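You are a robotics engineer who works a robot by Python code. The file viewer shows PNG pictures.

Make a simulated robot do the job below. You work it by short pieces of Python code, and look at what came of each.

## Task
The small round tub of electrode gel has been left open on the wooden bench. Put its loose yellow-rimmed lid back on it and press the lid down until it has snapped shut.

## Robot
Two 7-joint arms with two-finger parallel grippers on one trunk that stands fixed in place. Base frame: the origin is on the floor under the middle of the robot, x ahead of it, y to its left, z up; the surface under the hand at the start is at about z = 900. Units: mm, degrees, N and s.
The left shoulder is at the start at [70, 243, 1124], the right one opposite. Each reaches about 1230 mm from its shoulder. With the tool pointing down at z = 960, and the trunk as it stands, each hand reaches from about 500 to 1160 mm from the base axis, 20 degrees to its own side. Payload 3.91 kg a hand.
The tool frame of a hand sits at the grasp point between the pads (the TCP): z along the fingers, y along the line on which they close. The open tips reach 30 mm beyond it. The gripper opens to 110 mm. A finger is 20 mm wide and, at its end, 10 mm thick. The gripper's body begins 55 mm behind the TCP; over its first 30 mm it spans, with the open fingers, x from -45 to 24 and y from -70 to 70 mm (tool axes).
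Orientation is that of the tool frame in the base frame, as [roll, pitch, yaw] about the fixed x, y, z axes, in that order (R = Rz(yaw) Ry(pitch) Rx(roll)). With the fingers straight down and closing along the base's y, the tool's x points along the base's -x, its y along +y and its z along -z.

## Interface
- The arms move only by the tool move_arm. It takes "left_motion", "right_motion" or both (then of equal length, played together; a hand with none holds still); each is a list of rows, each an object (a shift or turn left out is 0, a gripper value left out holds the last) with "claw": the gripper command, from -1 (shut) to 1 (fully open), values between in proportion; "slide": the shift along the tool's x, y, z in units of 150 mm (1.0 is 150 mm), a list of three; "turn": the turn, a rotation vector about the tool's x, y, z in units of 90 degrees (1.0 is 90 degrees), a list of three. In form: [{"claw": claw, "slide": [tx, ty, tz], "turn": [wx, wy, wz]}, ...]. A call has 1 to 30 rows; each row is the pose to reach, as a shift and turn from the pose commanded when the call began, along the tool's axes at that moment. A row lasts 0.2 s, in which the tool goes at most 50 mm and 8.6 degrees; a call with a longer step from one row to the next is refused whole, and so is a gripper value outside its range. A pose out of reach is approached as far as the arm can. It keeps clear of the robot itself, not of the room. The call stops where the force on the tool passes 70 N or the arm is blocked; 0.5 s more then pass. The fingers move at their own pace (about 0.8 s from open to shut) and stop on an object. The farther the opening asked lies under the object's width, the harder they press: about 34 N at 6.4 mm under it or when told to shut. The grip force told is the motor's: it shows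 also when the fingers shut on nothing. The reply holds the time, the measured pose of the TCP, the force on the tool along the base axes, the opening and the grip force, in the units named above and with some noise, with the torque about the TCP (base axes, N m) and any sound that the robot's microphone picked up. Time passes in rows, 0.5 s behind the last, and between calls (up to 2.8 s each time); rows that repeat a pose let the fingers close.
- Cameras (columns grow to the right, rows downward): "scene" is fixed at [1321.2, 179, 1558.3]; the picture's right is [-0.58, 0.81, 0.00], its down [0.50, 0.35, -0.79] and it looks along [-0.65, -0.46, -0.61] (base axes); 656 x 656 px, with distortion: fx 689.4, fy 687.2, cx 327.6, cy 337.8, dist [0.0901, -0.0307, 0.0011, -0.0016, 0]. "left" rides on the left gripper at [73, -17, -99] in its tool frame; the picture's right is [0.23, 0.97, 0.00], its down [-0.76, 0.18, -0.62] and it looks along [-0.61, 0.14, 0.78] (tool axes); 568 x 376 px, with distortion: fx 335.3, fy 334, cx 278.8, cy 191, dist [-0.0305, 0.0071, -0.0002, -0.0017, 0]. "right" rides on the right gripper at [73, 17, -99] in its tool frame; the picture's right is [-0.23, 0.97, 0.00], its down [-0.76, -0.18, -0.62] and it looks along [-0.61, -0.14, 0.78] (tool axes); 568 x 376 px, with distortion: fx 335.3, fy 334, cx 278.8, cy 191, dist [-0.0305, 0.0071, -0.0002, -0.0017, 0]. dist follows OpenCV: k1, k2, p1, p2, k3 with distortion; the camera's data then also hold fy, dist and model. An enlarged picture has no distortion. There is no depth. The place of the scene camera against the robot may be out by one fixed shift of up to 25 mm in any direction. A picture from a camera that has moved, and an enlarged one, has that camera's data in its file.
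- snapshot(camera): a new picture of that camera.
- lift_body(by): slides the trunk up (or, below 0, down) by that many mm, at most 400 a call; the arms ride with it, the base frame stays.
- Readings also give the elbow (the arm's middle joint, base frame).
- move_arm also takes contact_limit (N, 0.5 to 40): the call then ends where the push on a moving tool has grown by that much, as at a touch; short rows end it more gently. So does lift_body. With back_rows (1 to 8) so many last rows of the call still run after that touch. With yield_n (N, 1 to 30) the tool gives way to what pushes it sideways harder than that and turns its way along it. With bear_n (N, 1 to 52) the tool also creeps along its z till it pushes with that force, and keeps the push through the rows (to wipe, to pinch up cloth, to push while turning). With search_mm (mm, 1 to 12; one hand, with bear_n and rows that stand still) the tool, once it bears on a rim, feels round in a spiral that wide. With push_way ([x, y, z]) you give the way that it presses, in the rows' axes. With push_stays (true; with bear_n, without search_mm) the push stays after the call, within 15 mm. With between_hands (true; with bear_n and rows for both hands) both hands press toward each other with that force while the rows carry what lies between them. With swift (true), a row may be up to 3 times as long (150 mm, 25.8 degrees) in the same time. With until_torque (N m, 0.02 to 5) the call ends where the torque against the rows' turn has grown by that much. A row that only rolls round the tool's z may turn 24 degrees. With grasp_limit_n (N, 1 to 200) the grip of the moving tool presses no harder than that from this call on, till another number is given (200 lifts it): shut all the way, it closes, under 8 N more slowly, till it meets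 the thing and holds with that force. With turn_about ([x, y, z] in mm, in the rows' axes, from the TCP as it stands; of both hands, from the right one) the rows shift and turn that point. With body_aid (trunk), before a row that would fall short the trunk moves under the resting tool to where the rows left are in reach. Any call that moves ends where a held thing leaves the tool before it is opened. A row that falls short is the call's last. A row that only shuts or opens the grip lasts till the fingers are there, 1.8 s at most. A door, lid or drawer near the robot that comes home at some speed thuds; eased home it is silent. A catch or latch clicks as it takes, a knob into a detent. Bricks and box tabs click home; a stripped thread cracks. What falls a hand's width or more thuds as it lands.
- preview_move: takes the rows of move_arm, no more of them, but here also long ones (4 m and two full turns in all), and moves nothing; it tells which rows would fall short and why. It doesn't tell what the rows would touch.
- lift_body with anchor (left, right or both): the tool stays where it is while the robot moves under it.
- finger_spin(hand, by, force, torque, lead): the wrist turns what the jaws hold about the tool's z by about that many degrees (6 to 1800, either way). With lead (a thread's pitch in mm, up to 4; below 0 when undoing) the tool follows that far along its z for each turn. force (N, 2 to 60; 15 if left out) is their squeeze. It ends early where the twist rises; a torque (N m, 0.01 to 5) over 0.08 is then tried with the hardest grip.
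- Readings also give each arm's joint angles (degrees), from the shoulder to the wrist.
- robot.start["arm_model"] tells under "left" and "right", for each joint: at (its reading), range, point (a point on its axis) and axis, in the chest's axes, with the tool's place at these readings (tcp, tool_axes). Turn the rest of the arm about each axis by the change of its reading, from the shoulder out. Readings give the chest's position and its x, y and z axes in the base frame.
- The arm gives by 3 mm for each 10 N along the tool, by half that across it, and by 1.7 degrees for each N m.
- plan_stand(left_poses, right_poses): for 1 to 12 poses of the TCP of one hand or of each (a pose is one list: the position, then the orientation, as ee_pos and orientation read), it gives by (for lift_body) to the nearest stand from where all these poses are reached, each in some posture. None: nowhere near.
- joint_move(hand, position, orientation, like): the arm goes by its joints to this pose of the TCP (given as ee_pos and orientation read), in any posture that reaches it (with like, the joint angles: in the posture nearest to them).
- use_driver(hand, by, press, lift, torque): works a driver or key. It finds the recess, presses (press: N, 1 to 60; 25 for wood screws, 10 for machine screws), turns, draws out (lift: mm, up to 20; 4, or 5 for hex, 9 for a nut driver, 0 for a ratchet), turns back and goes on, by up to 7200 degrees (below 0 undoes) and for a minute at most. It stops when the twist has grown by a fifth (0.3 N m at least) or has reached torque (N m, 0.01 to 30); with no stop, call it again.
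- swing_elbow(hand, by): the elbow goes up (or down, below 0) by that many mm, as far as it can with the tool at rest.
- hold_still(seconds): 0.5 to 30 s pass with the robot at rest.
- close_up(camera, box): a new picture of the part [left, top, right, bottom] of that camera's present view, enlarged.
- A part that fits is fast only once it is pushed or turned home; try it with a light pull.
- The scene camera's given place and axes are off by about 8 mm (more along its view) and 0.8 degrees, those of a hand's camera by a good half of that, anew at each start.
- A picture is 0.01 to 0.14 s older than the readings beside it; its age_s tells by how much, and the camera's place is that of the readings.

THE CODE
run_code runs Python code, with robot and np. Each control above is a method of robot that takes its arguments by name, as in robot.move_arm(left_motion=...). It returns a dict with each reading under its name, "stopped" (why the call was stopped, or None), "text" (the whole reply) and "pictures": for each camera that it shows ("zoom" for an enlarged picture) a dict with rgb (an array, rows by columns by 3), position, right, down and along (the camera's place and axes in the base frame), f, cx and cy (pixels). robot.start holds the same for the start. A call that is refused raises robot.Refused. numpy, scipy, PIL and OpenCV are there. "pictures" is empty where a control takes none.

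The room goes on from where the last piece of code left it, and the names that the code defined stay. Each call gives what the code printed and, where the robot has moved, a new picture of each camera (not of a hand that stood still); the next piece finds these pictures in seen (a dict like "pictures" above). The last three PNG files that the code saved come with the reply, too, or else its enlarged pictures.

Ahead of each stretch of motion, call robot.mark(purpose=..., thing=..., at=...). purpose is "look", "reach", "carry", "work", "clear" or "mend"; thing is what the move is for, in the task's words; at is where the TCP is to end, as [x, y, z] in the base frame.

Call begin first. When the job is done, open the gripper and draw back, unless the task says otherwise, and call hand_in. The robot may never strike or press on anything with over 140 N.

Request:
begin()

```text
The code runs in /workdir/runs/start0.
t: 0.0
left_ee_pos: [879.8, 129.0, 1176.1]
left_orientation: [179.8, -0.1, 179.9]
left_force: [-0.4, 0.6, 1.5]
left_wrist_torque: [0.04, 0.0, -0.01]
left_finger_gap: 109.9
left_grip_force: 0.1
left_joint angles: [92.2, 27.8, -65.2, 80.1, 87.1, -115.4, 52.0]
left_elbow: [562.4, 465.7, 1159.4]
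right_ee_pos: [575.0, -466.1, 1178.8]
right_orientation: [-180.0, 0.0, -180.0]
right_force: [0.2, 0.2, 0.1]
right_wrist_torque: [0.01, 0.0, -0.03]
right_finger_gap: 110.2
right_grip_force: 0.1
right_joint angles: [-7.4, 115.8, 22.2, 118.6, -61.4, 88.8, -144.9]
right_elbow: [137.9, -723.7, 1365.6]
trunk travel left (down, up): [-569.0, 371.0]
chest position: [10.9, -2.2, 1122.6]
chest axes: [[1.0, 0.0, -0.0087], [0.0, 1.0, 0.0024], [0.0087, -0.0024, 1.0]]
at 0 s; pictures: scene, right, left
```

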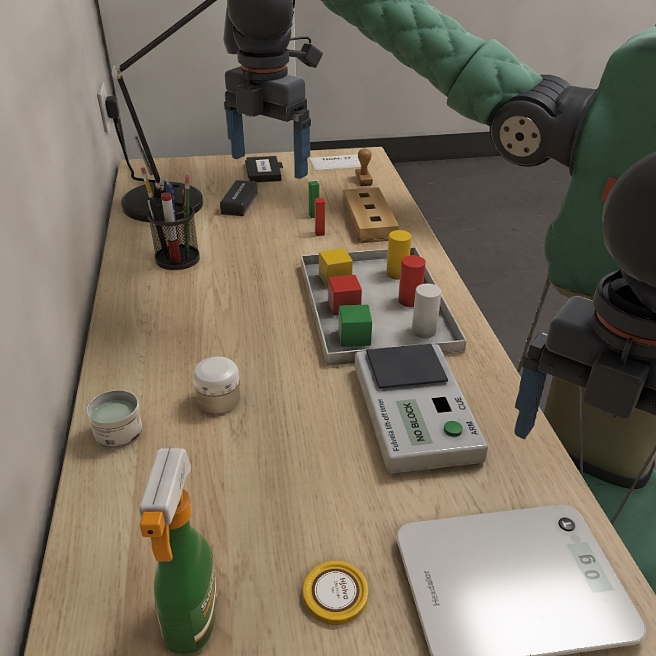

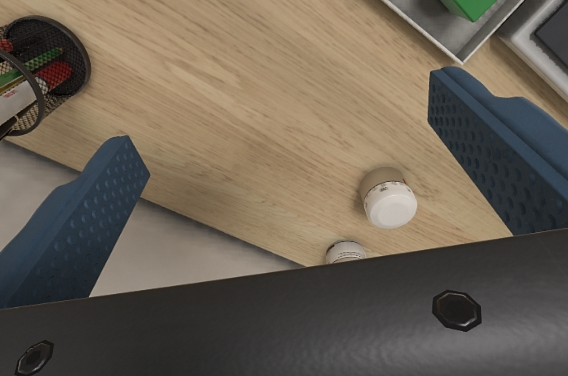

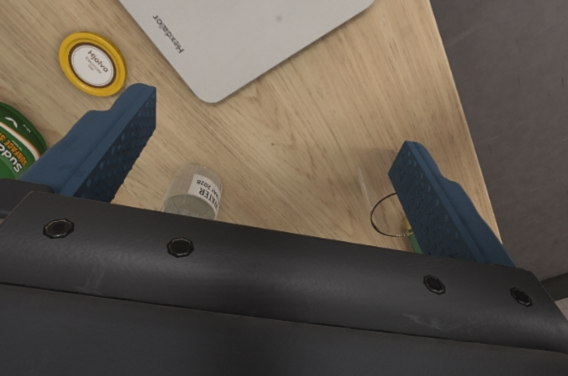

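```python
import cv2, json
from PIL import Image
print(robot.start.keys())
for k,v in robot.start['pictures'].items():
    print(k, {a:b for a,b in v.items() if a!='rgb'})
print(robot.start['arm_model'])
z1=robot.close_up(camera='scene', box=[65,365,175,475])
z2=robot.close_up(camera='scene', box=[280,540,390,650])
z3=robot.close_up(camera='left', box=[40,15,150,115])
for z in (z1,z2,z3):
    print({a:(b if a!='rgb' else b.shape) for a,b in z['pictures']['zoom'].items()})
```

```text
dict_keys(['stopped', 'text', 't', 'left_ee_pos', 'left_orientation', 'left_force', 'left_wrist_torque', 'left_finger_gap', 'left_grip_force', 'left_joint angles', 'left_elbow', 'right_ee_pos', 'right_orientation', 'right_force', 'right_wrist_torque', 'right_finger_gap', 'right_grip_force', 'right_joint angles', 'right_elbow', 'trunk travel left (down, up)', 'chest position', 'chest axes', 'pictures', 'arm_model'])
scene {'position': array([1321.2,  179. , 1558.3]), 'right': array([-0.5808,  0.8141,  0.    ]), 'down': array([ 0.4967,  0.3543, -0.7923]), 'along': array([-0.645 , -0.4601, -0.6101]), 'f': 689.4, 'cx': 327.6, 'cy': 337.8, 'fy': 687.2, 'dist': array([ 0.0901, -0.0307,  0.0011, -0.0016,  0.    ]), 'model': 'radial', 'age_s': 0.051}
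right {'position': array([ 501.9, -448.9, 1277.8]), 'right': array([ 2.261e-01,  9.741e-01, -8.000e-04]), 'down': array([ 0.7627, -0.1765,  0.6222]), 'along': array([ 0.606 , -0.1414, -0.7828]), 'f': 335.3, 'cx': 278.8, 'cy': 191.0, 'fy': 334.0, 'dist': array([-0.0305,  0.0071, -0.0002, -0.0017,  0.    ]), 'model': 'radial', 'age_s': 0.052}
left {'position': array([ 808.7,  110.9, 1276.3]), 'right': array([-0.2259,  0.9741,  0.0015]), 'down': array([0.762 , 0.1758, 0.6234]), 'along': array([ 0.607 ,  0.142 , -0.7819]), 'f': 335.3, 'cx': 278.8, 'cy': 191.0, 'fy': 334.0, 'dist': array([-0.0305,  0.0071, -0.0002, -0.0017,  0.    ]), 'model': 'radial', 'age_s': 0.036}
{'left': {'at': [92.24, 27.77, -65.24, 80.11, 87.06, -115.44, 52.03], 'range': [[-66.0, 170.0], [-23.0, 147.0], [-147.0, 147.0], [2.0, 144.0], [-164.0, 164.0], [-115.0, 115.0], [-172.0, 172.0]], 'point': [[60.2, 158.6, 0.9], [60.2, 245.2, 0.7], [203.6, 320.8, 7.4], [553.1, 467.5, 39.3], [670.4, 376.2, 108.5], [856.6, 135.0, 258.2], [857.5, 134.8, 203.2]], 'axis': [[0.0, -1.0, 0.0024], [-0.0479, 0.0024, 0.9989], [-0.8838, -0.4661, -0.0412], [0.2384, -0.3728, -0.8968], [-0.5483, 0.7105, -0.4411], [-0.7882, -0.6153, -0.0111], [-0.0167, 0.0033, 0.9999]], 'slides': [False, False, False, False, False, False, False], 'tcp': [859.8, 134.3, 68.3], 'tool_axes': [[-0.9999, -0.0001, -0.0167], [0.0, 1.0, -0.0033], [0.0167, -0.0033, -0.9999]]}, 'right': {'at': [-7.44, 115.85, 22.19, 118.55, -61.43, 88.77, -144.94], 'range': [[-66.0, 170.0], [-23.0, 147.0], [-147.0, 147.0], [2.0, 144.0], [-164.0, 164.0], [-115.0, 115.0], [-172.0, 172.0]], 'point': [[60.2, -153.1, 1.6], [60.2, -239.8, 1.9], [68.7, -385.6, 72.4], [124.3, -719.8, 245.4], [273.8, -654.4, 262.0], [551.6, -459.3, 258.5], [552.5, -459.5, 203.5]], 'axis': [[0.0, -1.0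, 0.0024], [-0.9927, 0.0003, 0.1209], [0.0527, -0.8989, 0.4349], [-0.2741, 0.4058, 0.8719], [0.8183, 0.5747, -0.0102], [-0.5748, 0.8182, -0.013], [0.0167, -0.0042, -0.9999]], 'slides': [False, False, False, False, False, False, False], 'tcp': [554.7, -460.1, 68.5], 'tool_axes': [[-0.9999, -0.0005, -0.0167], [-0.0005, 1.0, -0.0042], [0.0167, -0.0042, -0.9999]]}}
{'position': array([1321.2,  179. , 1558.3]), 'right': array([-0.5808,  0.8141,  0.    ]), 'down': array([ 0.4967,  0.3543, -0.7923]), 'along': array([-0.645 , -0.4601, -0.6101]), 'f': 4127.1, 'cx': 1555.6, 'cy': -160.4, 'age_s': 0.051, 'rgb': (656, 656, 3)}
{'position': array([1321.2,  179. , 1558.3]), 'right': array([-0.5808,  0.8141,  0.    ]), 'down': array([ 0.4967,  0.3543, -0.7923]), 'along': array([-0.645 , -0.4601, -0.6101]), 'f': 4145.7, 'cx': 283.0, 'cy': -1201.5, 'age_s': 0.051, 'rgb': (656, 656, 3)}
{'position': array([ 808.7,  110.9, 1276.3]), 'right': array([-0.2259,  0.9741,  0.0015]), 'down': array([0.762 , 0.1758, 0.6234]), 'along': array([ 0.607 ,  0.142 , -0.7819]), 'f': 1223.4, 'cx': 962.2, 'cy': 655.9, 'age_s': 0.036, 'rgb': (377, 568, 3)}
at 0 s; pictures: 002_zoom.png, 003_zoom.png, 004_zoom.png
```

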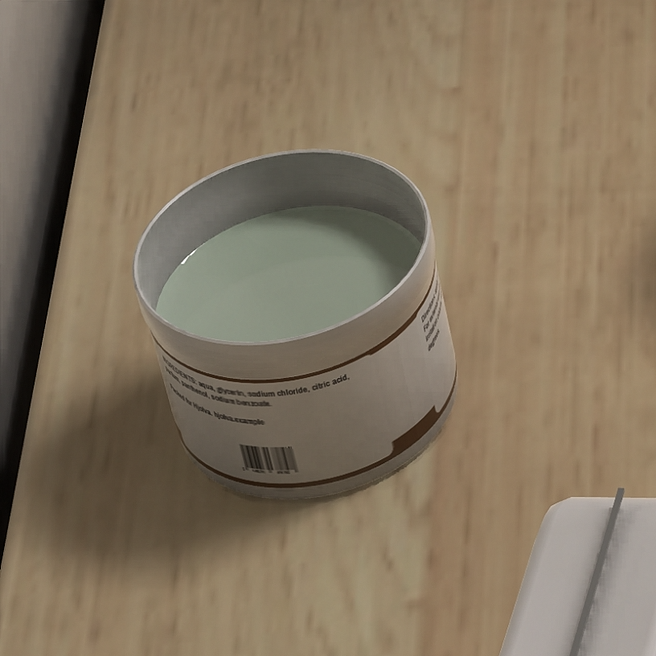

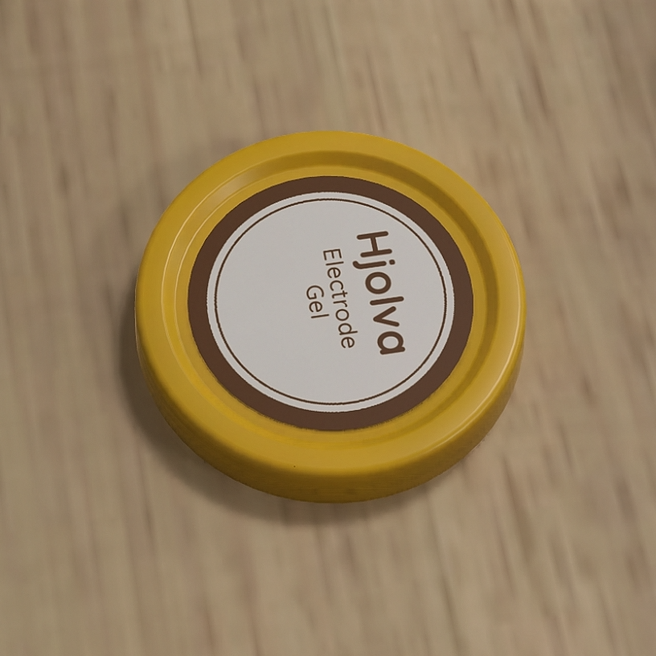

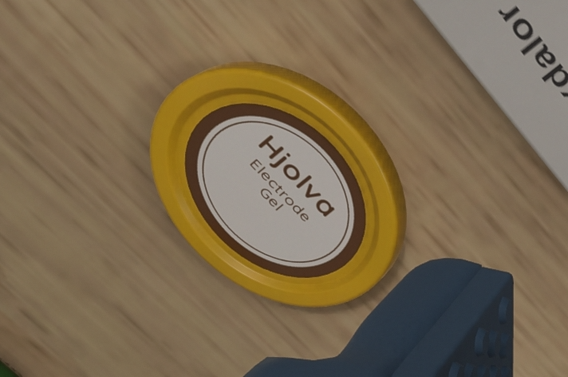

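```python
from scipy.spatial.transform import Rotation as Rot
from scipy.optimize import least_squares
def ray(c,u,v):
    if 'dist' in c and c['dist'] is not None:
        K=np.array([[c['f'],0,c['cx']],[0,c.get('fy',c['f']),c['cy']],[0,0,1]])
        x,y=cv2.undistortPoints(np.array([[[u,v]]],float),K,np.array(c['dist'],float))[0,0]
    else:
        x=(u-c['cx'])/c['f']; y=(v-c['cy'])/c.get('fy',c['f'])
    d=np.array(c['along'])+x*np.array(c['right'])+y*np.array(c['down'])
    return np.array(c['position'],float), d/np.linalg.norm(d)
def onz(c,u,v,z):
    p,d=ray(c,u,v); return p+d*(z-p[2])/d[2]
def proj(c,P):
    P=np.atleast_2d(P)-np.array(c['position'])
    X=np.stack([P@c['right'],P@c['down'],P@c['along']],1)
    x=X[:,0]/X[:,2]; y=X[:,1]/X[:,2]
    if 'dist' in c and c['dist'] is not None:
        k1,k2,p1,p2,k3=c['dist']; r2=x*x+y*y
        s=1+k1*r2+k2*r2*r2+k3*r2**3
        x,y=x*s+2*p1*x*y+p2*(r2+2*x*x), y*s+p1*(r2+2*y*y)+2*p2*x*y
    return np.stack([c['f']*x+c['cx'],c.get('fy',c['f'])*y+c['cy']],1)
def tri(obs):
    A=np.zeros((3,3));b=np.zeros(3);rs=[]
    for c,u,v in obs:
        p,d=ray(c,u,v);M=np.eye(3)-np.outer(d,d);A+=M;b+=M@p;rs.append((p,M))
    X=np.linalg.solve(A,b)
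    return X,[round(float(np.linalg.norm(M@(X-p))),1) for p,M in rs]
np.set_printoptions(precision=2,suppress=True)
S=robot.start['pictures']
Z1,Z2,Z3=[z['pictures']['zoom'] for z in (z1,z2,z3)]
print('lid',tri([(Z2,331,302),(Z3,276,191)]))
for z in (900,908): print(onz(Z2,331,302,z),onz(Z3,276,191,z))
print('timer',tri([(S['scene'],216,371),(S['right'],392,208)]))
for z in (900,930,940,950): print('tub',z,onz(Z1,283,247,z), np.linalg.norm(onz(Z1,133,275,z)-onz(Z1,432,222,z)))
print('tub base',onz(Z1,315,405,900))
for n,u,v in [('wall edge',80,380),('wall edge',24,650),('wall edge',120,160),('spray base',187,625),('timer base',218,400),('scale c',398,530),('scale c',430,655),('front edge',470,320),('front edge',600,520)]:
    print(n,onz(S['scene'],u,v,900))
print('spray head',onz(S['scene'],165,490,1100),onz(S['scene'],165,490,1130))
print('water',onz(S['left'],195,185,900),'spray',onz(S['left'],5,140,900))
z4=robot.close_up(camera='right', box=[300,155,440,275])
z5=robot.close_up(camera='scene', box=[0,330,326,656])
z6=robot.close_up(camera='scene', box=[380,200,656,476])
```

```text
lid (array([973.35, -60.97, 897.89]), [2.7, 2.7])
[975.27 -57.33 900.  ] [972.61 -62.99 900.  ]
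[979.48 -54.46 908.  ] [969.13 -59.29 908.  ]
timer (array([ 821.58, -367.49,  943.63]), [1.7, 1.7])
tub 900 [ 922.5  -467.67  900.  ] 67.31444463803287
tub 930 [ 940.67 -438.2   930.  ] 64.24679563432488
tub 940 [ 946.72 -428.38  940.  ] 63.22424596642218
tub 950 [ 952.78 -418.56  950.  ] 62.201696298519465
tub base [ 952.62 -422.17  900.  ]
wall edge [ 912.02 -548.58  900.  ]
wall edge [1198.31 -268.21  900.  ]
wall edge [  353.29 -1100.29   900.  ]
spray base [1092.12 -157.26  900.  ]
timer base [ 830.26 -359.09  900.  ]
scale c [872.11 -42.49 900.  ]
scale c [977.98  56.11 900.  ]
front edge [ 453.13 -157.71  900.  ]
front edge [723.32 137.49 900.  ]
spray head [1086.92 -155.73 1100.  ] [1102.26 -133.82 1130.  ]
water [1116.86   61.22  900.  ] spray [1097.86 -184.99  900.  ]
at 0 s; pictures: 005_zoom.png, 006_zoom.png, 007_zoom.png
```

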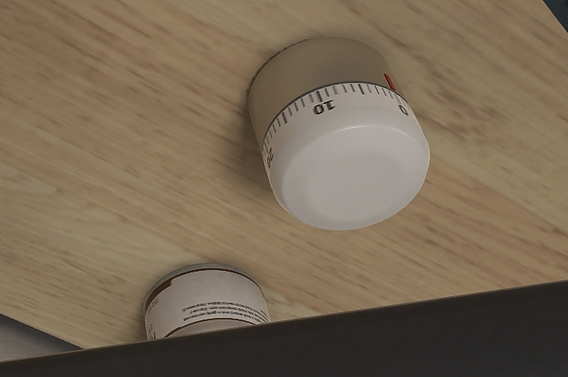

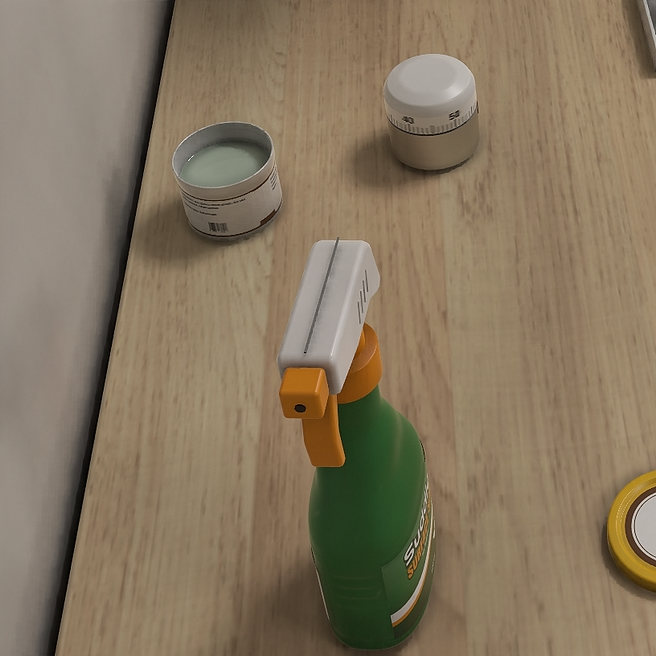

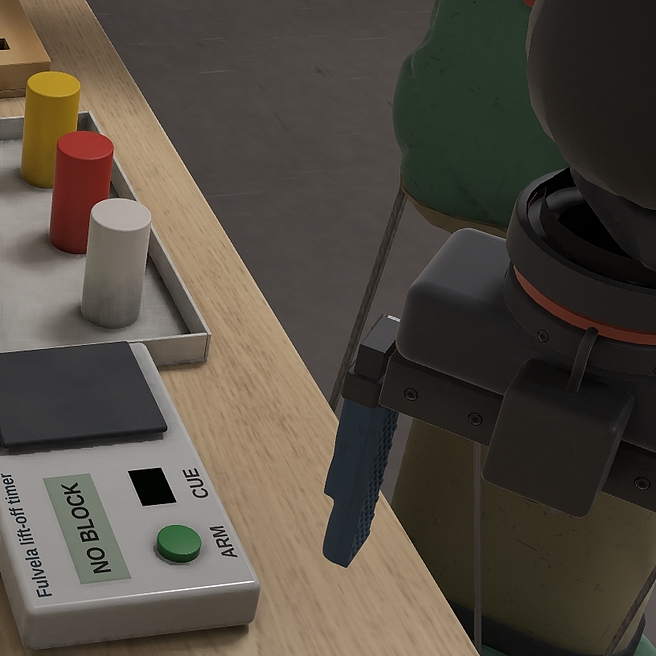

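```python
def Rof(o): return Rot.from_euler('xyz',o,degrees=True)
cmd={'p':np.array(robot.start['right_ee_pos'],float),'R':Rof(robot.start['right_orientation'])}
def rows_for(poses,claws=None,base=None):
    b=base or cmd
    rows=[]
    for i,(p,R) in enumerate(poses):
        r={'slide':(b['R'].inv().apply(np.array(p)-b['p'])/150).tolist(),'turn':((b['R'].inv()*R).as_rotvec(degrees=True)/90).tolist()}
        if claws is not None and claws[i] is not None: r['claw']=float(claws[i])
        rows.append(r)
    return rows
RG=Rof([180,0,134.5])
pv=robot.preview_move(right_motion=rows_for([([973,-60,1030],RG),([973,-60,930],RG),([960,-80,1020],RG),([900,-230,1030],RG),([952,-422,1020],RG),([952,-422,965],RG)]))
print(pv['text'])
print('lamp base',onz(S['scene'],162,202,900),'pen cup',onz(S['scene'],177,256,900))
for z in (1100,1150,1200,1250,1300): print(z,onz(S['scene'],117,72,z),onz(S['scene'],215,0,z))
z7=robot.close_up(camera='scene', box=[80,0,400,320])
z8=robot.close_up(camera='scene', box=[200,0,400,200])
```

```text
right hand would fall short: row 1, 2, 3, 4 (row 1: joint 1, 2 at its end (1 is at the shoulder); short by 155.0 mm and 12.0 degrees; another posture of the arm reaches the last pose; with body_aid the robot looks for a place from which the rows are in reach)
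lamp base [ 446.72 -867.99  900.  ] pen cup [ 584.55 -686.5   900.  ]
1100 [  343.66 -1063.01  1100.  ] [ -268.07 -1348.31  1100.  ]
1150 [ 450.31 -927.51 1150.  ] [  -94.68 -1181.68  1150.  ]
1200 [ 556.96 -792.01 1200.  ] [   78.71 -1015.05  1200.  ]
1250 [ 663.61 -656.51 1250.  ] [ 252.09 -848.43 1250.  ]
1300 [ 770.25 -521.   1300.  ] [ 425.48 -681.8  1300.  ]
at 0 s; pictures: scene, 009_zoom.png, 010_zoom.png
```

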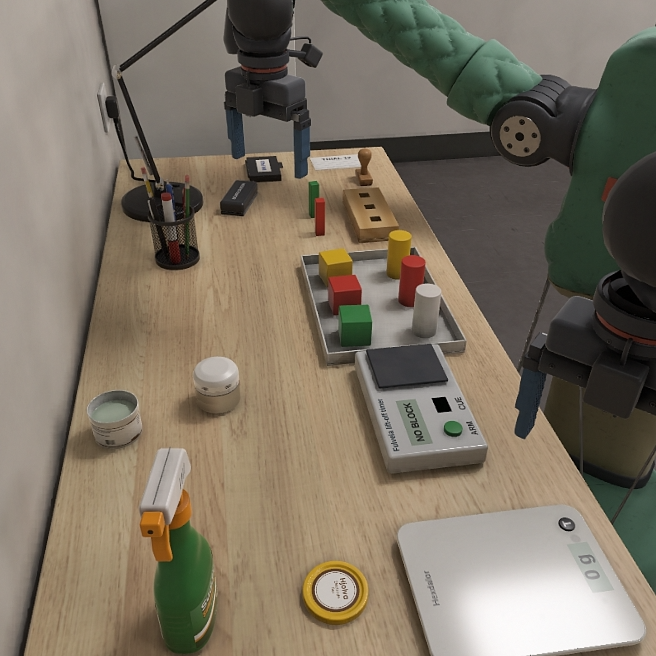

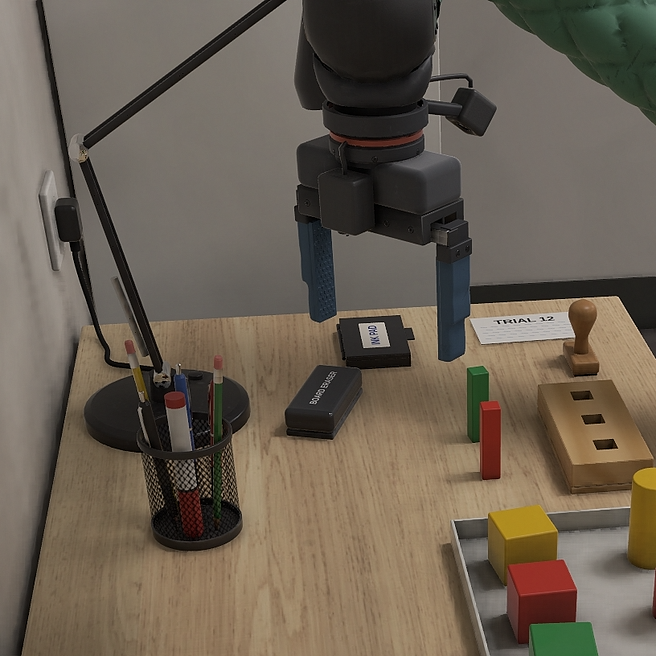

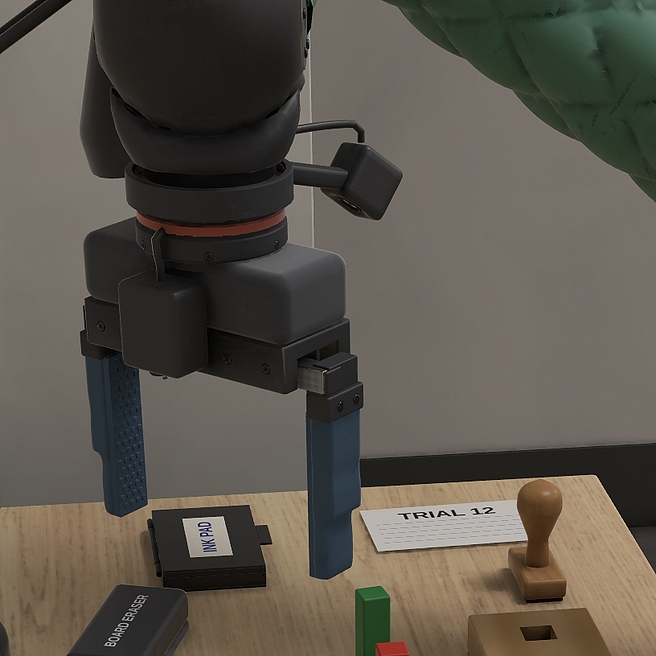

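```python
AM=robot.start['arm_model']
CP=np.array(robot.start['chest position']); CA=np.array(robot.start['chest axes'])
def fk(hand,q,CP=CP,CA=CA):
    m=AM[hand]; R=np.eye(3); t=np.zeros(3); pts=[]
    for i in range(7):
        a=np.array(m['axis'][i]);a/=np.linalg.norm(a);p=np.array(m['point'][i])
        pts.append(R@p+t)
        Ri=Rot.from_rotvec(a*np.radians(q[i]-m['at'][i])).as_matrix()
        t=R@(p-Ri@p)+t; R=R@Ri
    tcp=R@np.array(m['tcp'])+t; T=R@np.array(m['tool_axes']).T
    return CP+CA.T@tcp, Rot.from_matrix(CA.T@T), np.array([CP+CA.T@p for p in pts])
q0={h:np.array(robot.start[h+'_joint angles']) for h in ('left','right')}
for h in q0: print(fk(h,q0[h])[0],fk(h,q0[h])[2][3])
def ik(hand,p,R,qs,w=0.02):
    rg=np.array(AM[hand]['range'])
    def f(q):
        a,b,_=fk(hand,q)
        return np.r_[a-p,(b*R.inv()).as_rotvec(degrees=True)*5,w*(q-qs)]
    s=least_squares(f,np.clip(qs,rg[:,0]+1.1,rg[:,1]-1.1),bounds=(rg[:,0]+1,rg[:,1]-1))
    return s.x,np.linalg.norm(s.fun[:6])
rng=np.random.default_rng(0)
for tgt in ([973,-60,1030],[973,-60,930],[952,-422,965]):
    print(tgt)
    sols=[]
    for k in range(14):
        qs=q0['right']+(rng.normal(size=7)*40 if k else 0)
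        q,e=ik('right',np.array(tgt),RG,qs)
        if e<1: sols.append((np.abs(q-q0['right']).max(),q))
    for d,q in sorted(sols,key=lambda s:s[0]): print(round(d),q.round(),fk('right',q)[2][3].round())
cl={'p':np.array(robot.start['left_ee_pos'],float),'R':Rof(robot.start['left_orientation'])}
pv=robot.preview_move(left_motion=rows_for([([973,-60,1030],RG),([973,-60,930],RG),([960,-80,1020],RG),([900,-230,1030],RG),([952,-422,1020],RG),([952,-422,965],RG)],base=cl))
print(pv['text'])
print(robot.plan_stand(right_poses=[[973,-60,1030,180,0,134.5],[973,-60,930,180,0,134.5],[952,-422,965,180,0,134.5]])['text'])
```

```text
[ 871.41  132.24 1183.51] [ 564.24  465.47 1157.88]
[ 565.73 -462.23 1185.19] [ 137.11 -722.8  1364.83]
[973, -60, 1030]
104 [ 92.  19. -82.  63. -93.  99. -90.] [ 595. -379. 1145.]
[973, -60, 930]
98 [  80.   18.  -71.   64. -105.  100.  -91.] [ 591. -374. 1045.]
106 [  67.   10.  -43.   64. -133.  114.  -99.] [ 577. -308.  940.]
106 [  67.   10.  -43.   64. -133.  114.  -99.] [ 577. -308.  940.]
[952, -422, 965]
54 [ -61.  146.   37.   69.  -53.   68. -118.] [ 490. -526. 1317.]
54 [ -61.  146.   37.   69.  -53.   68. -118.] [ 490. -526. 1317.]
54 [ -61.  146.   37.   69.  -53.   68. -118.] [ 490. -526. 1317.]
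54 [ -61.  146.   37.   69.  -53.   68. -118.] [ 490. -526. 1317.]
54 [ -61.  146.   37.   69.  -53.   68. -118.] [ 490. -526. 1317.]
54 [ -61.  146.   37.   69.  -53.   68. -118.] [ 490. -526. 1317.]
55 [ -62.  145.   39.   69.  -55.   70. -117.] [ 489. -533. 1309.]
58 [ -65.  143.   45.   69.  -60.   72. -115.] [ 486. -549. 1288.]
58 [ -65.  143.   45.   69.  -60.   72. -115.] [ 486. -549. 1288.]
58 [ -65.  143.   45.   69.  -60.   72. -115.] [ 486. -549. 1288.]
58 [ -65.  143.   45.   69.  -60.   72. -115.] [ 486. -549. 1288.]
78 [  71.   39.  -49.   69. -116.  110. -114.] [ 495. -557. 1001.]
80 [  72.   39.  -53.   69. -113.  108. -113.] [ 493. -563. 1012.]
80 [  67.   35.  -40.   69. -123.  114. -117.] [ 501. -535.  971.]
left hand would fall short: row 5, 6 (row 5: joint 2 at its end (1 is at the shoulder); short by 91.0 mm and 0.0 degrees; no clear posture reaches the last pose from here; with body_aid the robot looks for a place from which the rows are in reach)
by: 0.0
at 0 s; pictures: scene
```

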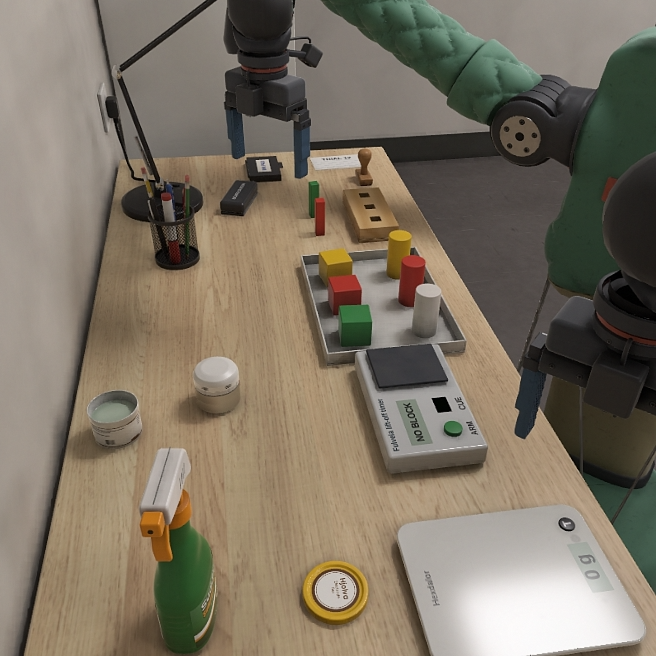

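```python
Z7=z7['pictures']['zoom']; Z8=z8['pictures']['zoom']
base=onz(Z7,167,408,918); print('lamp base',base)
# lamp hypotheses: arms in one vertical plane through the base
def onplane(c,u,v,p0,n):
    p,d=ray(c,u,v); return p+d*((p0-p)@n)/(d@n)
lamps=[]
for a in (90,105,120,135,150,165,180):
    dv=np.array([np.cos(np.radians(a)),np.sin(np.radians(a)),0]); n=np.array([-dv[1],dv[0],0])
    P=onplane(Z7,165,380,base,n);J=onplane(Z7,80,148,base,n);U=onplane(Z7,278,0,base,n);H=onplane(Z8,85,160,base,n)
    print(a,P.round(),J.round(),U.round(),H.round(),round(np.linalg.norm(J-P)),round(np.linalg.norm(U-J)))
    lamps.append((J,U,H))
for lift in (0,250,350):
    cp=CP+[0,0,lift]
    for q1 in (70,90,110):
        q,e=ik('right',np.array([950,-85,1070-lift]),RG,np.array([q1,20,-q1+10,63,-93,99,-90.]))
        print('lift',lift,q.round(),round(e,1))
        for s in np.linspace(0,1,9):
            a,b,pts=fk('right',q0['right']+(q-q0['right'])*s,cp)
            print('   ',a.round(),'elbow',pts[3].round(),'wrist',pts[5].round(),'wall',round((a[0]-912)*-.7+(a[1]+549)*.714))
```

```text
0.  949.] [ 466. -906. 1158.] [ 466. -643. 1314.] [ 466. -632. 1244.] 220 306
105 [ 465. -841.  948.] [ 478. -891. 1164.] [ 423. -684. 1302.] [ 420. -675. 1228.] 222 254
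120 [ 464. -842.  948.] [ 486. -880. 1168.] [ 391. -715. 1292.] [ 387. -707. 1215.] 224 228
135 [ 464. -842.  948.] [ 493. -871. 1171.] [ 363. -742. 1285.] [ 357. -735. 1204.] 227 216
150 [ 464. -843.  948.] [ 500. -863. 1174.] [ 335. -769. 1276.] [ 327. -764. 1193.] 231 215
165 [ 463. -843.  947.] [ 506. -855. 1177.] [ 302. -800. 1267.] [ 291. -797. 1180.] 235 229
180 [ 463. -844.  947.] [ 515. -844. 1181.] [ 257. -844. 1254.] [ 242. -844. 1162.] 240 268
lift 0 [  86.   20.  -66.   68. -103.  110.  -89.] 0.0
    [ 566. -462. 1185.] elbow [ 137. -723. 1365.] wrist [ 564. -462. 1375.] wall 304
    [ 575. -569. 1161.] elbow [  97. -765. 1262.] wrist [ 559. -593. 1349.] wall 222
    [ 596. -633. 1101.] elbow [ 102. -782. 1150.] wrist [ 574. -681. 1283.] wall 161
    [ 644. -641. 1027.] elbow [ 151. -773. 1050.] wrist [ 623. -710. 1202.] wall 121
    [ 717. -592.  965.] elbow [ 235. -738.  978.] wrist [ 705. -675. 1136.] wall 105
    [ 801. -495.  937.] elbow [ 339. -679.  946.] wrist [ 802. -580. 1107.] wall 117
    [ 876. -365.  949.] elbow [ 445. -599.  959.] wrist [ 889. -437. 1125.] wall 157
    [ 927. -223.  997.] elbow [ 534. -503. 1015.] wrist [ 942. -266. 1182.] wall 222
    [ 950.  -85. 1070.] elbow [ 591. -395. 1101.] wrist [ 950.  -85. 1260.] wall 305
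lift 0 [ 93.  22. -79.  68. -92. 102. -88.] 0.0
    [ 566. -462. 1185.] elbow [ 137. -723. 1365.] wrist [ 564. -462. 1375.] wall 304
    [ 573. -567. 1157.] elbow [  95. -765. 1264.] wrist [ 559. -596. 1344.] wall 224
    [ 596. -626. 1093.] elbow [ 100. -782. 1154.] wrist [ 576. -682. 1273.] wall 166
    [ 648. -626. 1018.] elbow [ 151. -774. 1057.] wrist [ 629. -705. 1189.] wall 130
    [ 722. -567.  959.] elbow [ 238. -740.  991.] wrist [ 714. -662. 1124.] wall 120
    [ 805. -464.  936.] elbow [ 345. -683.  968.] wrist [ 811. -559. 1100.] wall 136
    [ 876. -335.  951.] elbow [ 450. -607.  993.] wrist [ 894. -415. 1122.] wall 178
    [ 924. -203.  998.] elbow [ 535. -514. 1060.] wrist [ 942. -250. 1181.] wall 238
    [ 950.  -85. 1070.] elbow [ 585. -411. 1156.] wrist [ 950.  -85. 1260.] wall 305
lift 0 [101.  23. -94.  68. -81.  94. -89.] 0.0
    [ 566. -462. 1185.] elbow [ 137. -723. 1365.] wrist [ 564. -462. 1375.] wall 304
    [ 572. -566. 1151.] elbow [  93. -765. 1263.] wrist [ 559. -599. 1338.] wall 226
    [ 597. -617. 1082.] elbow [  99. -782. 1154.] wrist [ 579. -683. 1259.] wall 171
    [ 652. -606. 1005.] elbow [ 154. -774. 1059.] wrist [ 637. -698. 1171.] wall 141
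    [ 729. -536.  949.] elbow [ 246. -740.  999.] wrist [ 726. -643. 1106.] wall 137
    [ 809. -425.  930.] elbow [ 356. -683.  988.] wrist [ 822. -531. 1087.] wall 161
    [ 875. -297.  949.] elbow [ 460. -607. 1026.] wrist [ 900. -384. 1116.] wall 206
    [ 920. -178.  996.] elbow [ 539. -516. 1108.] wrist [ 943. -228. 1178.] wall 259
    [ 950.  -85. 1070.] elbow [ 576. -415. 1217.] wrist [ 950.  -85. 1260.] wall 305
lift 250 [  72.   21.  -71.   69. -110.   95.  -91.] 0.0
    [ 566. -462. 1435.] elbow [ 137. -723. 1615.] wrist [ 564. -462. 1625.] wall 304
    [ 581. -570. 1392.] elbow [ 101. -765. 1512.] wrist [ 567. -593. 1580.] wall 217
    [ 605. -635. 1311.] elbow [ 103. -782. 1401.] wrist [ 584. -679. 1494.] wall 154
    [ 648. -644. 1211.] elbow [ 142. -774. 1296.] wrist [ 629. -707. 1390.] wall 117
    [ 712. -594. 1119.] elbow [ 213. -740. 1212.] wrist [ 702. -669. 1294.] wall 108
    [ 786. -495. 1054.] elbow [ 305. -682. 1160.] wrist [ 789. -571. 1228.] wall 127
    [ 856. -364. 1025.] elbow [ 405. -604. 1146.] wrist [ 870. -429. 1204.] wall 171
    [ 912. -222. 1033.] elbow [ 496. -510. 1170.] wrist [ 927. -260. 1218.] wall 234
    [ 950.  -85. 1070.] elbow [ 567. -405. 1226.] wrist [ 950.  -85. 1260.] wall 305
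lift 250 [  80.   23.  -84.   69. -100.   88.  -89.] 0.0
    [ 566. -462. 1435.] elbow [ 137. -723. 1615.] wrist [ 564. -462. 1625.] wall 304
    [ 580. -568. 1387.] elbow [  99. -765. 1513.] wrist [ 567. -596. 1575.] wall 219
    [ 604. -628. 1301.] elbow [ 102. -782. 1403.] wrist [ 585. -681. 1483.] wall 159
    [ 651. -627. 1200.] elbow [ 144. -774. 1301.] wrist [ 634. -701. 1374.] wall 127
    [ 717. -567. 1110.] elbow [ 220. -741. 1223.] wrist [ 710. -654. 1279.] wall 124
    [ 790. -460. 1049.] elbow [ 317. -685. 1180.] wrist [ 797. -548. 1218.] wall 149
    [ 856. -330. 1025.] elbow [ 419. -609. 1178.] wrist [ 875. -403. 1199.] wall 196
    [ 909. -199. 1033.] elbow [ 510. -518. 1215.] wrist [ 927. -242. 1217.] wall 252
    [ 950.  -85. 1070.] elbow [ 576. -417. 1284.] wrist [ 950.  -85. 1260.] wall 305
lift 250 [ 87.  23. -99.  69. -89.  80. -88.] 0.0
    [ 566. -462. 1435.] elbow [ 137. -723. 1615.] wrist [ 564. -462. 1625.] wall 304
    [ 579. -567. 1381.] elbow [  97. -765. 1512.] wrist [ 566. -600. 1568.] wall 221
    [ 605. -619. 1289.] elbow [ 101. -782. 1401.] wrist [ 587. -682. 1467.] wall 165
    [ 654. -606. 1185.] elbow [ 149. -774. 1301.] wrist [ 640. -693. 1354.] wall 140
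    [ 722. -532. 1097.] elbow [ 231. -739. 1228.] wrist [ 719. -633. 1258.] wall 145
    [ 793. -417. 1041.] elbow [ 333. -682. 1196.] wrist [ 806. -517. 1202.] wall 178
    [ 854. -288. 1020.] elbow [ 437. -606. 1208.] wrist [ 878. -370. 1190.] wall 227
    [ 903. -171. 1030.] elbow [ 525. -515. 1261.] wrist [ 926. -219. 1212.] wall 276
    [ 950.  -85. 1070.] elbow [ 584. -416. 1345.] wrist [ 950.  -85. 1260.] wall 305
lift 350 [  67.   20.  -73.   65. -113.   89.  -93.] 0.0
    [ 566. -462. 1535.] elbow [ 137. -723. 1715.] wrist [ 564. -462. 1725.] wall 304
    [ 586. -574. 1485.] elbow [ 103. -766. 1610.] wrist [ 570. -598. 1673.] wall 210
    [ 611. -643. 1394.] elbow [ 104. -783. 1497.] wrist [ 589. -688. 1577.] wall 143
    [ 654. -654. 1281.] elbow [ 142. -773. 1389.] wrist [ 634. -716. 1460.] wall 106
    [ 715. -603. 1174.] elbow [ 209. -737. 1301.] wrist [ 704. -677. 1349.] wall 99
    [ 786. -501. 1093.] elbow [ 298. -677. 1243.] wrist [ 788. -576. 1267.] wall 123
    [ 853. -367. 1049.] elbow [ 395. -597. 1222.] wrist [ 867. -430. 1227.] wall 172
    [ 908. -222. 1043.] elbow [ 485. -500. 1237.] wrist [ 924. -260. 1228.] wall 236
    [ 950.  -85. 1070.] elbow [ 556. -393. 1284.] wrist [ 950.  -85. 1260.] wall 305
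lift 350 [  75.   21.  -86.   65. -102.   82.  -90.] 0.0
    [ 566. -462. 1535.] elbow [ 137. -723. 1715.] wrist [ 564. -462. 1725.] wall 304
    [ 584. -573. 1480.] elbow [ 101. -765. 1611.] wrist [ 571. -601. 1667.] wall 212
    [ 610. -636. 1383.] elbow [ 103. -783. 1498.] wrist [ 591. -689. 1564.] wall 149
    [ 655. -636. 1268.] elbow [ 144. -773. 1393.] wrist [ 638. -710. 1442.] wall 117
    [ 718. -574. 1162.] elbow [ 217. -738. 1310.] wrist [ 711. -661. 1331.] wall 118
    [ 788. -465. 1085.] elbow [ 311. -679. 1261.] wrist [ 795. -552. 1254.] wall 147
    [ 851. -331. 1046.] elbow [ 411. -600. 1250.] wrist [ 870. -404. 1220.] wall 198
    [ 904. -199. 1041.] elbow [ 502. -506. 1278.] wrist [ 923. -241. 1226.] wall 255
    [ 950.  -85. 1070.] elbow [ 571. -402. 1337.] wrist [ 950.  -85. 1260.] wall 305
lift 350 [  82.   21. -100.   65.  -91.   75.  -89.] 0.0
    [ 566. -462. 1535.] elbow [ 137. -723. 1715.] wrist [ 564. -462. 1725.] wall 304
    [ 583. -571. 1473.] elbow [  99. -766. 1610.] wrist [ 571. -605. 1660.] wall 214
    [ 610. -627. 1370.] elbow [ 103. -783. 1496.] wrist [ 592. -691. 1548.] wall 156
    [ 658. -615. 1252.] elbow [ 149. -772. 1392.] wrist [ 644. -702. 1420.] wall 131
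    [ 722. -539. 1147.] elbow [ 228. -736. 1314.] wrist [ 720. -639. 1308.] wall 140
    [ 789. -420. 1075.] elbow [ 328. -676. 1274.] wrist [ 802. -520. 1236.] wall 178
    [ 847. -289. 1039.] elbow [ 431. -596. 1276.] wrist [ 873. -370. 1209.] wall 231
    [ 898. -172. 1037.] elbow [ 521. -502. 1319.] wrist [ 921. -219. 1220.] wall 280
    [ 950.  -85. 1070.] elbow [ 584. -399. 1393.] wrist [ 950.  -85. 1260.] wall 305
at 0 s; pictures: none, as the robot has not moved
```

```python
def lamp_pts(lamps):
    O=[]
    for J,U,H in lamps:
        d=(U-J)/np.linalg.norm(U-J); dv=np.r_[d[:2],0]/np.linalg.norm(d[:2])
        for s in np.linspace(0,1,8): O.append(np.r_[J+(U+60*d-J)*s,15])
        O.append(np.r_[H+dv*70+[0,0,15],80])
    return np.array(O)
LO=lamp_pts(lamps[1:-1])
def arm_spheres(hand,q,cp):
    a,b,pts=fk(hand,q,cp); P=[]
    for i,j,r in ((1,2,70),(2,3,65),(3,4,65),(4,5,60)):
        for s in np.linspace(0,1,6): P.append(np.r_[pts[i]+(pts[j]-pts[i])*s,r])
    for loc,r in (([0,0,-120],50),([0,45,-75],40),([0,-45,-75],40),([-25,0,-70],30),([80,17,-105],25),([0,60,15],18),([0,-60,15],18)):
        P.append(np.r_[a+b.apply(loc),r])
    return np.array(P)
def clr(A,B): return (np.linalg.norm(A[:,None,:3]-B[None,:,:3],axis=2)-A[:,None,3]-B[None,:,3]).min()
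def wallc(A): return ((A[:,0]-912)*-.7+(A[:,1]+549)*.714-A[:,3]).min()
SP=np.array([[1092,-157,z,48] for z in (940,990,1040,1085)])
print('start clearance to lamp',clr(arm_spheres('right',q0['right'],CP),LO))
def evalpath(qa,qb,lift,LO=LO):
    cp=CP+[0,0,lift]; LA=arm_spheres('left',q0['left'],cp)
    pa=fk('right',qa,cp)[0];pb=fk('right',qb,cp)[0];d=(pb-pa)/np.linalg.norm(pb-pa)
    r=[]
    for s in np.linspace(0,1,21):
        q=qa+(qb-qa)*s;A=arm_spheres('right',q,cp);p=fk('right',q,cp)[0]
        r.append([clr(A,LO),wallc(A),clr(A,SP),clr(A[6:],LA[6:]),-np.linalg.norm(np.cross(p-pa,d)),p[2]-min(pa[2],pb[2])])
    return np.min(r,0).round()
for lift in (150,250,330):
  for tgt in ([950,-85,1080],[930,-110,1200],[900,-140,1300]):
    for q3 in (-95,-115,-135):
        rg=np.array(AM['right']['range'])
        def f(q):
            a,b,_=fk('right',q,CP+[0,0,lift]); return np.r_[a-tgt,(b*RG.inv()).as_rotvec(degrees=True)*5,q[2]-q3]
        s=least_squares(f,[95,20,q3,65,-75,75,-90.],bounds=(rg[:,0]+1,rg[:,1]-1))
        print(lift,tgt,s.x.round(),round(np.linalg.norm(s.fun)),'lamp,wall,spray,left,dev,sink',evalpath(q0['right'],s.x,lift))
```

```text
start clearance to lamp -2.270036548730218
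150 [950, -85, 1080] [ 93.  23. -95.  70. -86.  87. -88.] 0 lamp,wall,spray,left,dev,sink [-133.   13.   50.  104. -284.  -79.]
150 [950, -85, 1080] [ 104.   21. -115.   70.  -71.   76.  -90.] 0 lamp,wall,spray,left,dev,sink [-123.   26.   64.  104. -269.  -89.]
150 [950, -85, 1080] [ 113.   14. -135.   70.  -52.   65.  -96.] 0 lamp,wall,spray,left,dev,sink [-131.   41.   73.  104. -254. -108.]
150 [930, -110, 1200] [101.  26. -95.  74. -81.  92. -87.] 0 lamp,wall,spray,left,dev,sink [-123.   20.   93.   72. -258. -116.]
150 [930, -110, 1200] [ 112.   24. -115.   74.  -66.   81.  -91.] 0 lamp,wall,spray,left,dev,sink [-123.   31.  108.   72. -247. -128.]
150 [930, -110, 1200] [ 122.   17. -135.   74.  -49.   71.  -98.] 0 lamp,wall,spray,left,dev,sink [-122.   46.  113.   72. -238. -146.]
150 [900, -140, 1300] [108.  30. -95.  77. -76.  97. -87.] 0 lamp,wall,spray,left,dev,sink [-127.   27.  159.   94. -230. -155.]
150 [900, -140, 1300] [ 119.   27. -115.   77.  -62.   86.  -91.] 0 lamp,wall,spray,left,dev,sink [-121.   37.  159.   94. -224. -168.]
150 [900, -140, 1300] [ 130.   20. -135.   77.  -46.   76.  -99.] 0 lamp,wall,spray,left,dev,sink [-125.   50.  171.   94. -223. -187.]
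250 [950, -85, 1080] [ 86.  23. -95.  69. -91.  83. -88.] 0 lamp,wall,spray,left,dev,sink [-136.   13.   55.  152. -296.  -51.]
250 [950, -85, 1080] [  97.   20. -115.   69.  -75.   71.  -89.] 0 lamp,wall,spray,left,dev,sink [-119.   26.   69.  152. -277.  -61.]
250 [950, -85, 1080] [ 106.   14. -135.   69.  -57.   61.  -95.] 0 lamp,wall,spray,left,dev,sink [-123.   41.   73.  151. -259.  -81.]
250 [930, -110, 1200] [ 94.  27. -95.  75. -86.  88. -87.] 0 lamp,wall,spray,left,dev,sink [-119.   26.  101.  116. -267.  -74.]
250 [930, -110, 1200] [ 106.   24. -115.   75.  -71.   76.  -89.] 0 lamp,wall,spray,left,dev,sink [-106.   37.  113.  116. -252.  -83.]
250 [930, -110, 1200] [ 116.   18. -135.   75.  -53.   65.  -95.] 0 lamp,wall,spray,left,dev,sink [-107.   51.  113.  116. -238. -100.]
250 [900, -140, 1300] [101.  31. -95.  80. -81.  92. -86.] 0 lamp,wall,spray,left,dev,sink [ -91.   39.  172.  102. -238. -100.]
250 [900, -140, 1300] [ 113.   28. -115.   80.  -67.   81.  -89.] 0 lamp,wall,spray,left,dev,sink [ -81.   49.  177.  102. -228. -110.]
250 [900, -140, 1300] [ 124.   21. -135.   80.  -51.   70.  -96.] 0 lamp,wall,spray,left,dev,sink [ -82.   61.  184.  102. -219. -126.]
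330 [950, -85, 1080] [ 81.  22. -95.  66. -94.  79. -89.] 0 lamp,wall,spray,left,dev,sink [-120.    8.   59.  210. -309.  -37.]
330 [950, -85, 1080] [  91.   19. -115.   66.  -78.   68.  -90.] 0 lamp,wall,spray,left,dev,sink [-104.   22.   72.  210. -287.  -48.]
330 [950, -85, 1080] [ 100.   13. -135.   66.  -59.   57.  -94.] 0 lamp,wall,spray,left,dev,sink [-101.   38.   73.  197. -266.  -70.]
330 [930, -110, 1200] [ 89.  27. -95.  75. -90.  84. -87.] 0 lamp,wall,spray,left,dev,sink [ -77.   26.  105.  142. -276.  -49.]
330 [930, -110, 1200] [ 100.   24. -115.   75.  -75.   73.  -88.] 0 lamp,wall,spray,left,dev,sink [ -76.   38.  113.  142. -258.  -58.]
330 [930, -110, 1200] [ 111.   17. -135.   75.  -57.   61.  -94.] 0 lamp,wall,spray,left,dev,sink [ -72.   52.  113.  142. -241.  -77.]
330 [900, -140, 1300] [ 96.  32. -95.  82. -85.  89. -85.] 0 lamp,wall,spray,left,dev,sink [ -69.   44.  181.  129. -246.  -66.]
330 [900, -140, 1300] [ 108.   29. -115.   82.  -72.   77.  -87.] 0 lamp,wall,spray,left,dev,sink [ -50.   54.  186.  129. -233.  -74.]
330 [900, -140, 1300] [ 119.   22. -135.   82.  -55.   65.  -94.] 0 lamp,wall,spray,left,dev,sink [ -50.   66.  190.  129. -220.  -89.]
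at 0 s; pictures: none, as the robot has not moved
```

```python
import time
rg=np.array(AM['right']['range'])
def ikq(tgt,R,lift,j,val,seed):
    def f(q):
        a,b,_=fk('right',q,CP+[0,0,lift]); return np.r_[a-tgt,(b*R.inv()).as_rotvec(degrees=True)*5,q[j]-val]
    s=least_squares(f,seed,bounds=(rg[:,0]+1,rg[:,1]-1)); return s.x,np.linalg.norm(s.fun)
t0=time.time()
for lift in (300,):
    qb,e=ikq(np.array([955,-75,1070]),RG,lift,2,-110,[95,20,-110,65,-75,75,-90.]); print('qb',qb.round(),fk('right',qb,CP+[0,0,lift])[2][3].round())
    for tgt in ([580,-430,1480],[620,-380,1480],[660,-330,1480],[700,-280,1480],[660,-330,1420],[600,-300,1450]):
        for q1 in (100,115,130):
            qa,e=ikq(np.array(tgt),Rof([180,0,165]),lift,0,q1,[q1,60,-90,110,-60,85,-120.])
            print(lift,tgt,qa.round(),round(e),fk('right',qa,CP+[0,0,lift])[2][3].round(),evalpath(q0['right'],qa,lift),evalpath(qa,qb,lift))
print(time.time()-t0)
```

```text
qb [  90.   19. -110.   66.  -81.   72.  -89.] [ 593. -387. 1410.]
300 [580, -430, 1480] [ 100.   74.  -72.  119.  -73.  113. -116.] 0 [ 253. -751. 1467.] [ 69. 190. 595. 470. -67. -50.] [ 51. 169.  68. 185. -57.   0.]
300 [580, -430, 1480] [ 115.   74.  -89.  119.  -71.  108. -118.] 0 [ 236. -752. 1501.] [ 78. 186. 595. 470. -75. -58.] [ 94. 171.  68. 183. -75.   0.]
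300 [580, -430, 1480] [ 130.   74. -106.  119.  -70.  104. -119.] 0 [ 220. -751. 1535.] [ 73. 182. 591. 470. -84. -68.] [132. 172.  67. 181. -95.   0.]
300 [620, -380, 1480] [ 100.   67.  -73.  116.  -74.  112. -112.] 0 [ 312. -724. 1477.] [ 45. 175. 550. 407. -76. -64.] [ 58. 177.  68. 176. -46.   0.]
300 [620, -380, 1480] [ 115.   67.  -91.  116.  -71.  106. -114.] 0 [ 290. -727. 1525.] [ 66. 172. 549. 407. -83. -72.] [104. 179.  68. 177. -63.   0.]
300 [620, -380, 1480] [ 130.   66. -109.  116.  -68.  100. -117.] 0 [ 269. -724. 1574.] [ 76. 168. 544. 407. -92. -82.] [146. 184.  68. 175. -82.   0.]
300 [660, -330, 1480] [ 100.   60.  -74.  112.  -75.  111. -110.] 0 [ 367. -692. 1486.] [ 19. 158. 509. 344. -94. -79.] [ 67. 184.  68. 163. -38.   0.]
300 [660, -330, 1480] [ 115.   61.  -93.  112.  -71.  103. -112.] 0 [ 341. -696. 1547.] [ 45. 155. 507. 344. -99. -86.] [117. 186.  68. 167. -52.   0.]
300 [660, -330, 1480] [ 130.   59. -112.  112.  -67.   95. -115.] 0 [ 315. -688. 1610.] [  55.  153.  500.  344. -107.  -96.] [159. 193.  68. 165. -70.   0.]
300 [700, -280, 1480] [ 100.   53.  -75.  107.  -77.  110. -108.] 0 [ 417. -653. 1494.] [  -4.  138.  470.  281. -114.  -93.] [ 78. 192.  68. 147. -33.   0.]
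300 [700, -280, 1480] [ 115.   54.  -95.  107.  -71.  100. -110.] 0 [ 388. -658. 1568.] [  21.  137.  467.  281. -117.  -99.] [134. 195.  68. 154. -44.   0.]
300 [700, -280, 1480] [ 130.   52. -114.  107.  -65.   91. -114.] 0 [ 358. -645. 1644.] [  34.  137.  461.  281. -123. -110.] [166. 203.  68. 153. -60.   0.]
300 [660, -330, 1420] [ 100.   62.  -81.  115.  -78.  104. -110.] 0 [ 352. -702. 1479.] [  22.  164.  472.  348. -125.  -51.] [ 61. 183.  68. 174. -32.   0.]
300 [660, -330, 1420] [ 115.   62.  -99.  115.  -74.   97. -112.] 0 [ 333. -702. 1539.] [  44.  161.  472.  348. -128.  -57.] [112. 186.  68. 174. -50.   0.]
300 [660, -330, 1420] [ 130.   60. -118.  115.  -69.   89. -115.] 0 [ 314. -692. 1604.] [  50.  159.  469.  348. -132.  -67.] [158. 193.  68. 171. -70.   0.]
300 [600, -300, 1450] [ 100.   62.  -75.  121.  -73.  107. -103.] 0 [ 349. -703. 1482.] [ 26. 194. 531. 352. -95. -55.] [ 63. 195.  68. 157. -41.   0.]
300 [600, -300, 1450] [ 115.   63.  -93.  121.  -70.  100. -105.] 0 [ 325. -706. 1540.] [ 52. 191. 530. 352. -99. -60.] [112. 195.  68. 161. -55.   0.]
300 [600, -300, 1450] [ 130.   61. -111.  121.  -67.   93. -108.] 0 [ 302. -700. 1599.] [  61.  187.  526.  352. -103.  -67.] [157. 200.  68. 159. -75.   0.]
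1.4499940872192383
at 0 s; pictures: none, as the robot has not moved
```

```python
robot.mark(purpose='reach',thing='yellow-rimmed lid',at=[973,-60,932])
r=robot.lift_body(by=300)
print(r['text'])
r_lift=r
z9=robot.close_up(camera='scene', box=[100,0,340,240])
```

```text
t: 4.2
left_ee_pos: [882.3, 127.6, 1474.5]
left_orientation: [179.7, -0.2, 179.9]
left_force: [0.0, 0.2, -0.2]
left_wrist_torque: [-0.03, -0.03, -0.04]
left_finger_gap: 109.9
left_grip_force: 0.0
left_joint angles: [92.1, 27.9, -65.2, 80.6, 87.1, -115.5, 52.3]
left_elbow: [565.9, 467.9, 1459.4]
right_ee_pos: [577.6, -466.2, 1476.9]
right_orientation: [179.9, -0.1, -180.0]
right_force: [0.1, -0.3, 0.4]
right_wrist_torque: [0.04, -0.02, -0.03]
right_finger_gap: 110.2
right_grip_force: 0.1
right_joint angles: [-7.2, 115.6, 22.0, 118.8, -61.6, 88.9, -144.8]
right_elbow: [134.0, -721.1, 1664.8]
trunk travel left (down, up): [-869.0, 71.0]
chest position: [12.5, -3.9, 1424.8]
chest axes: [[1.0, 0.0, -0.009], [0.0, 1.0, 0.0025], [0.009, -0.0025, 1.0]]
at 4 s; pictures: scene, right, left, 016_zoom.png
```

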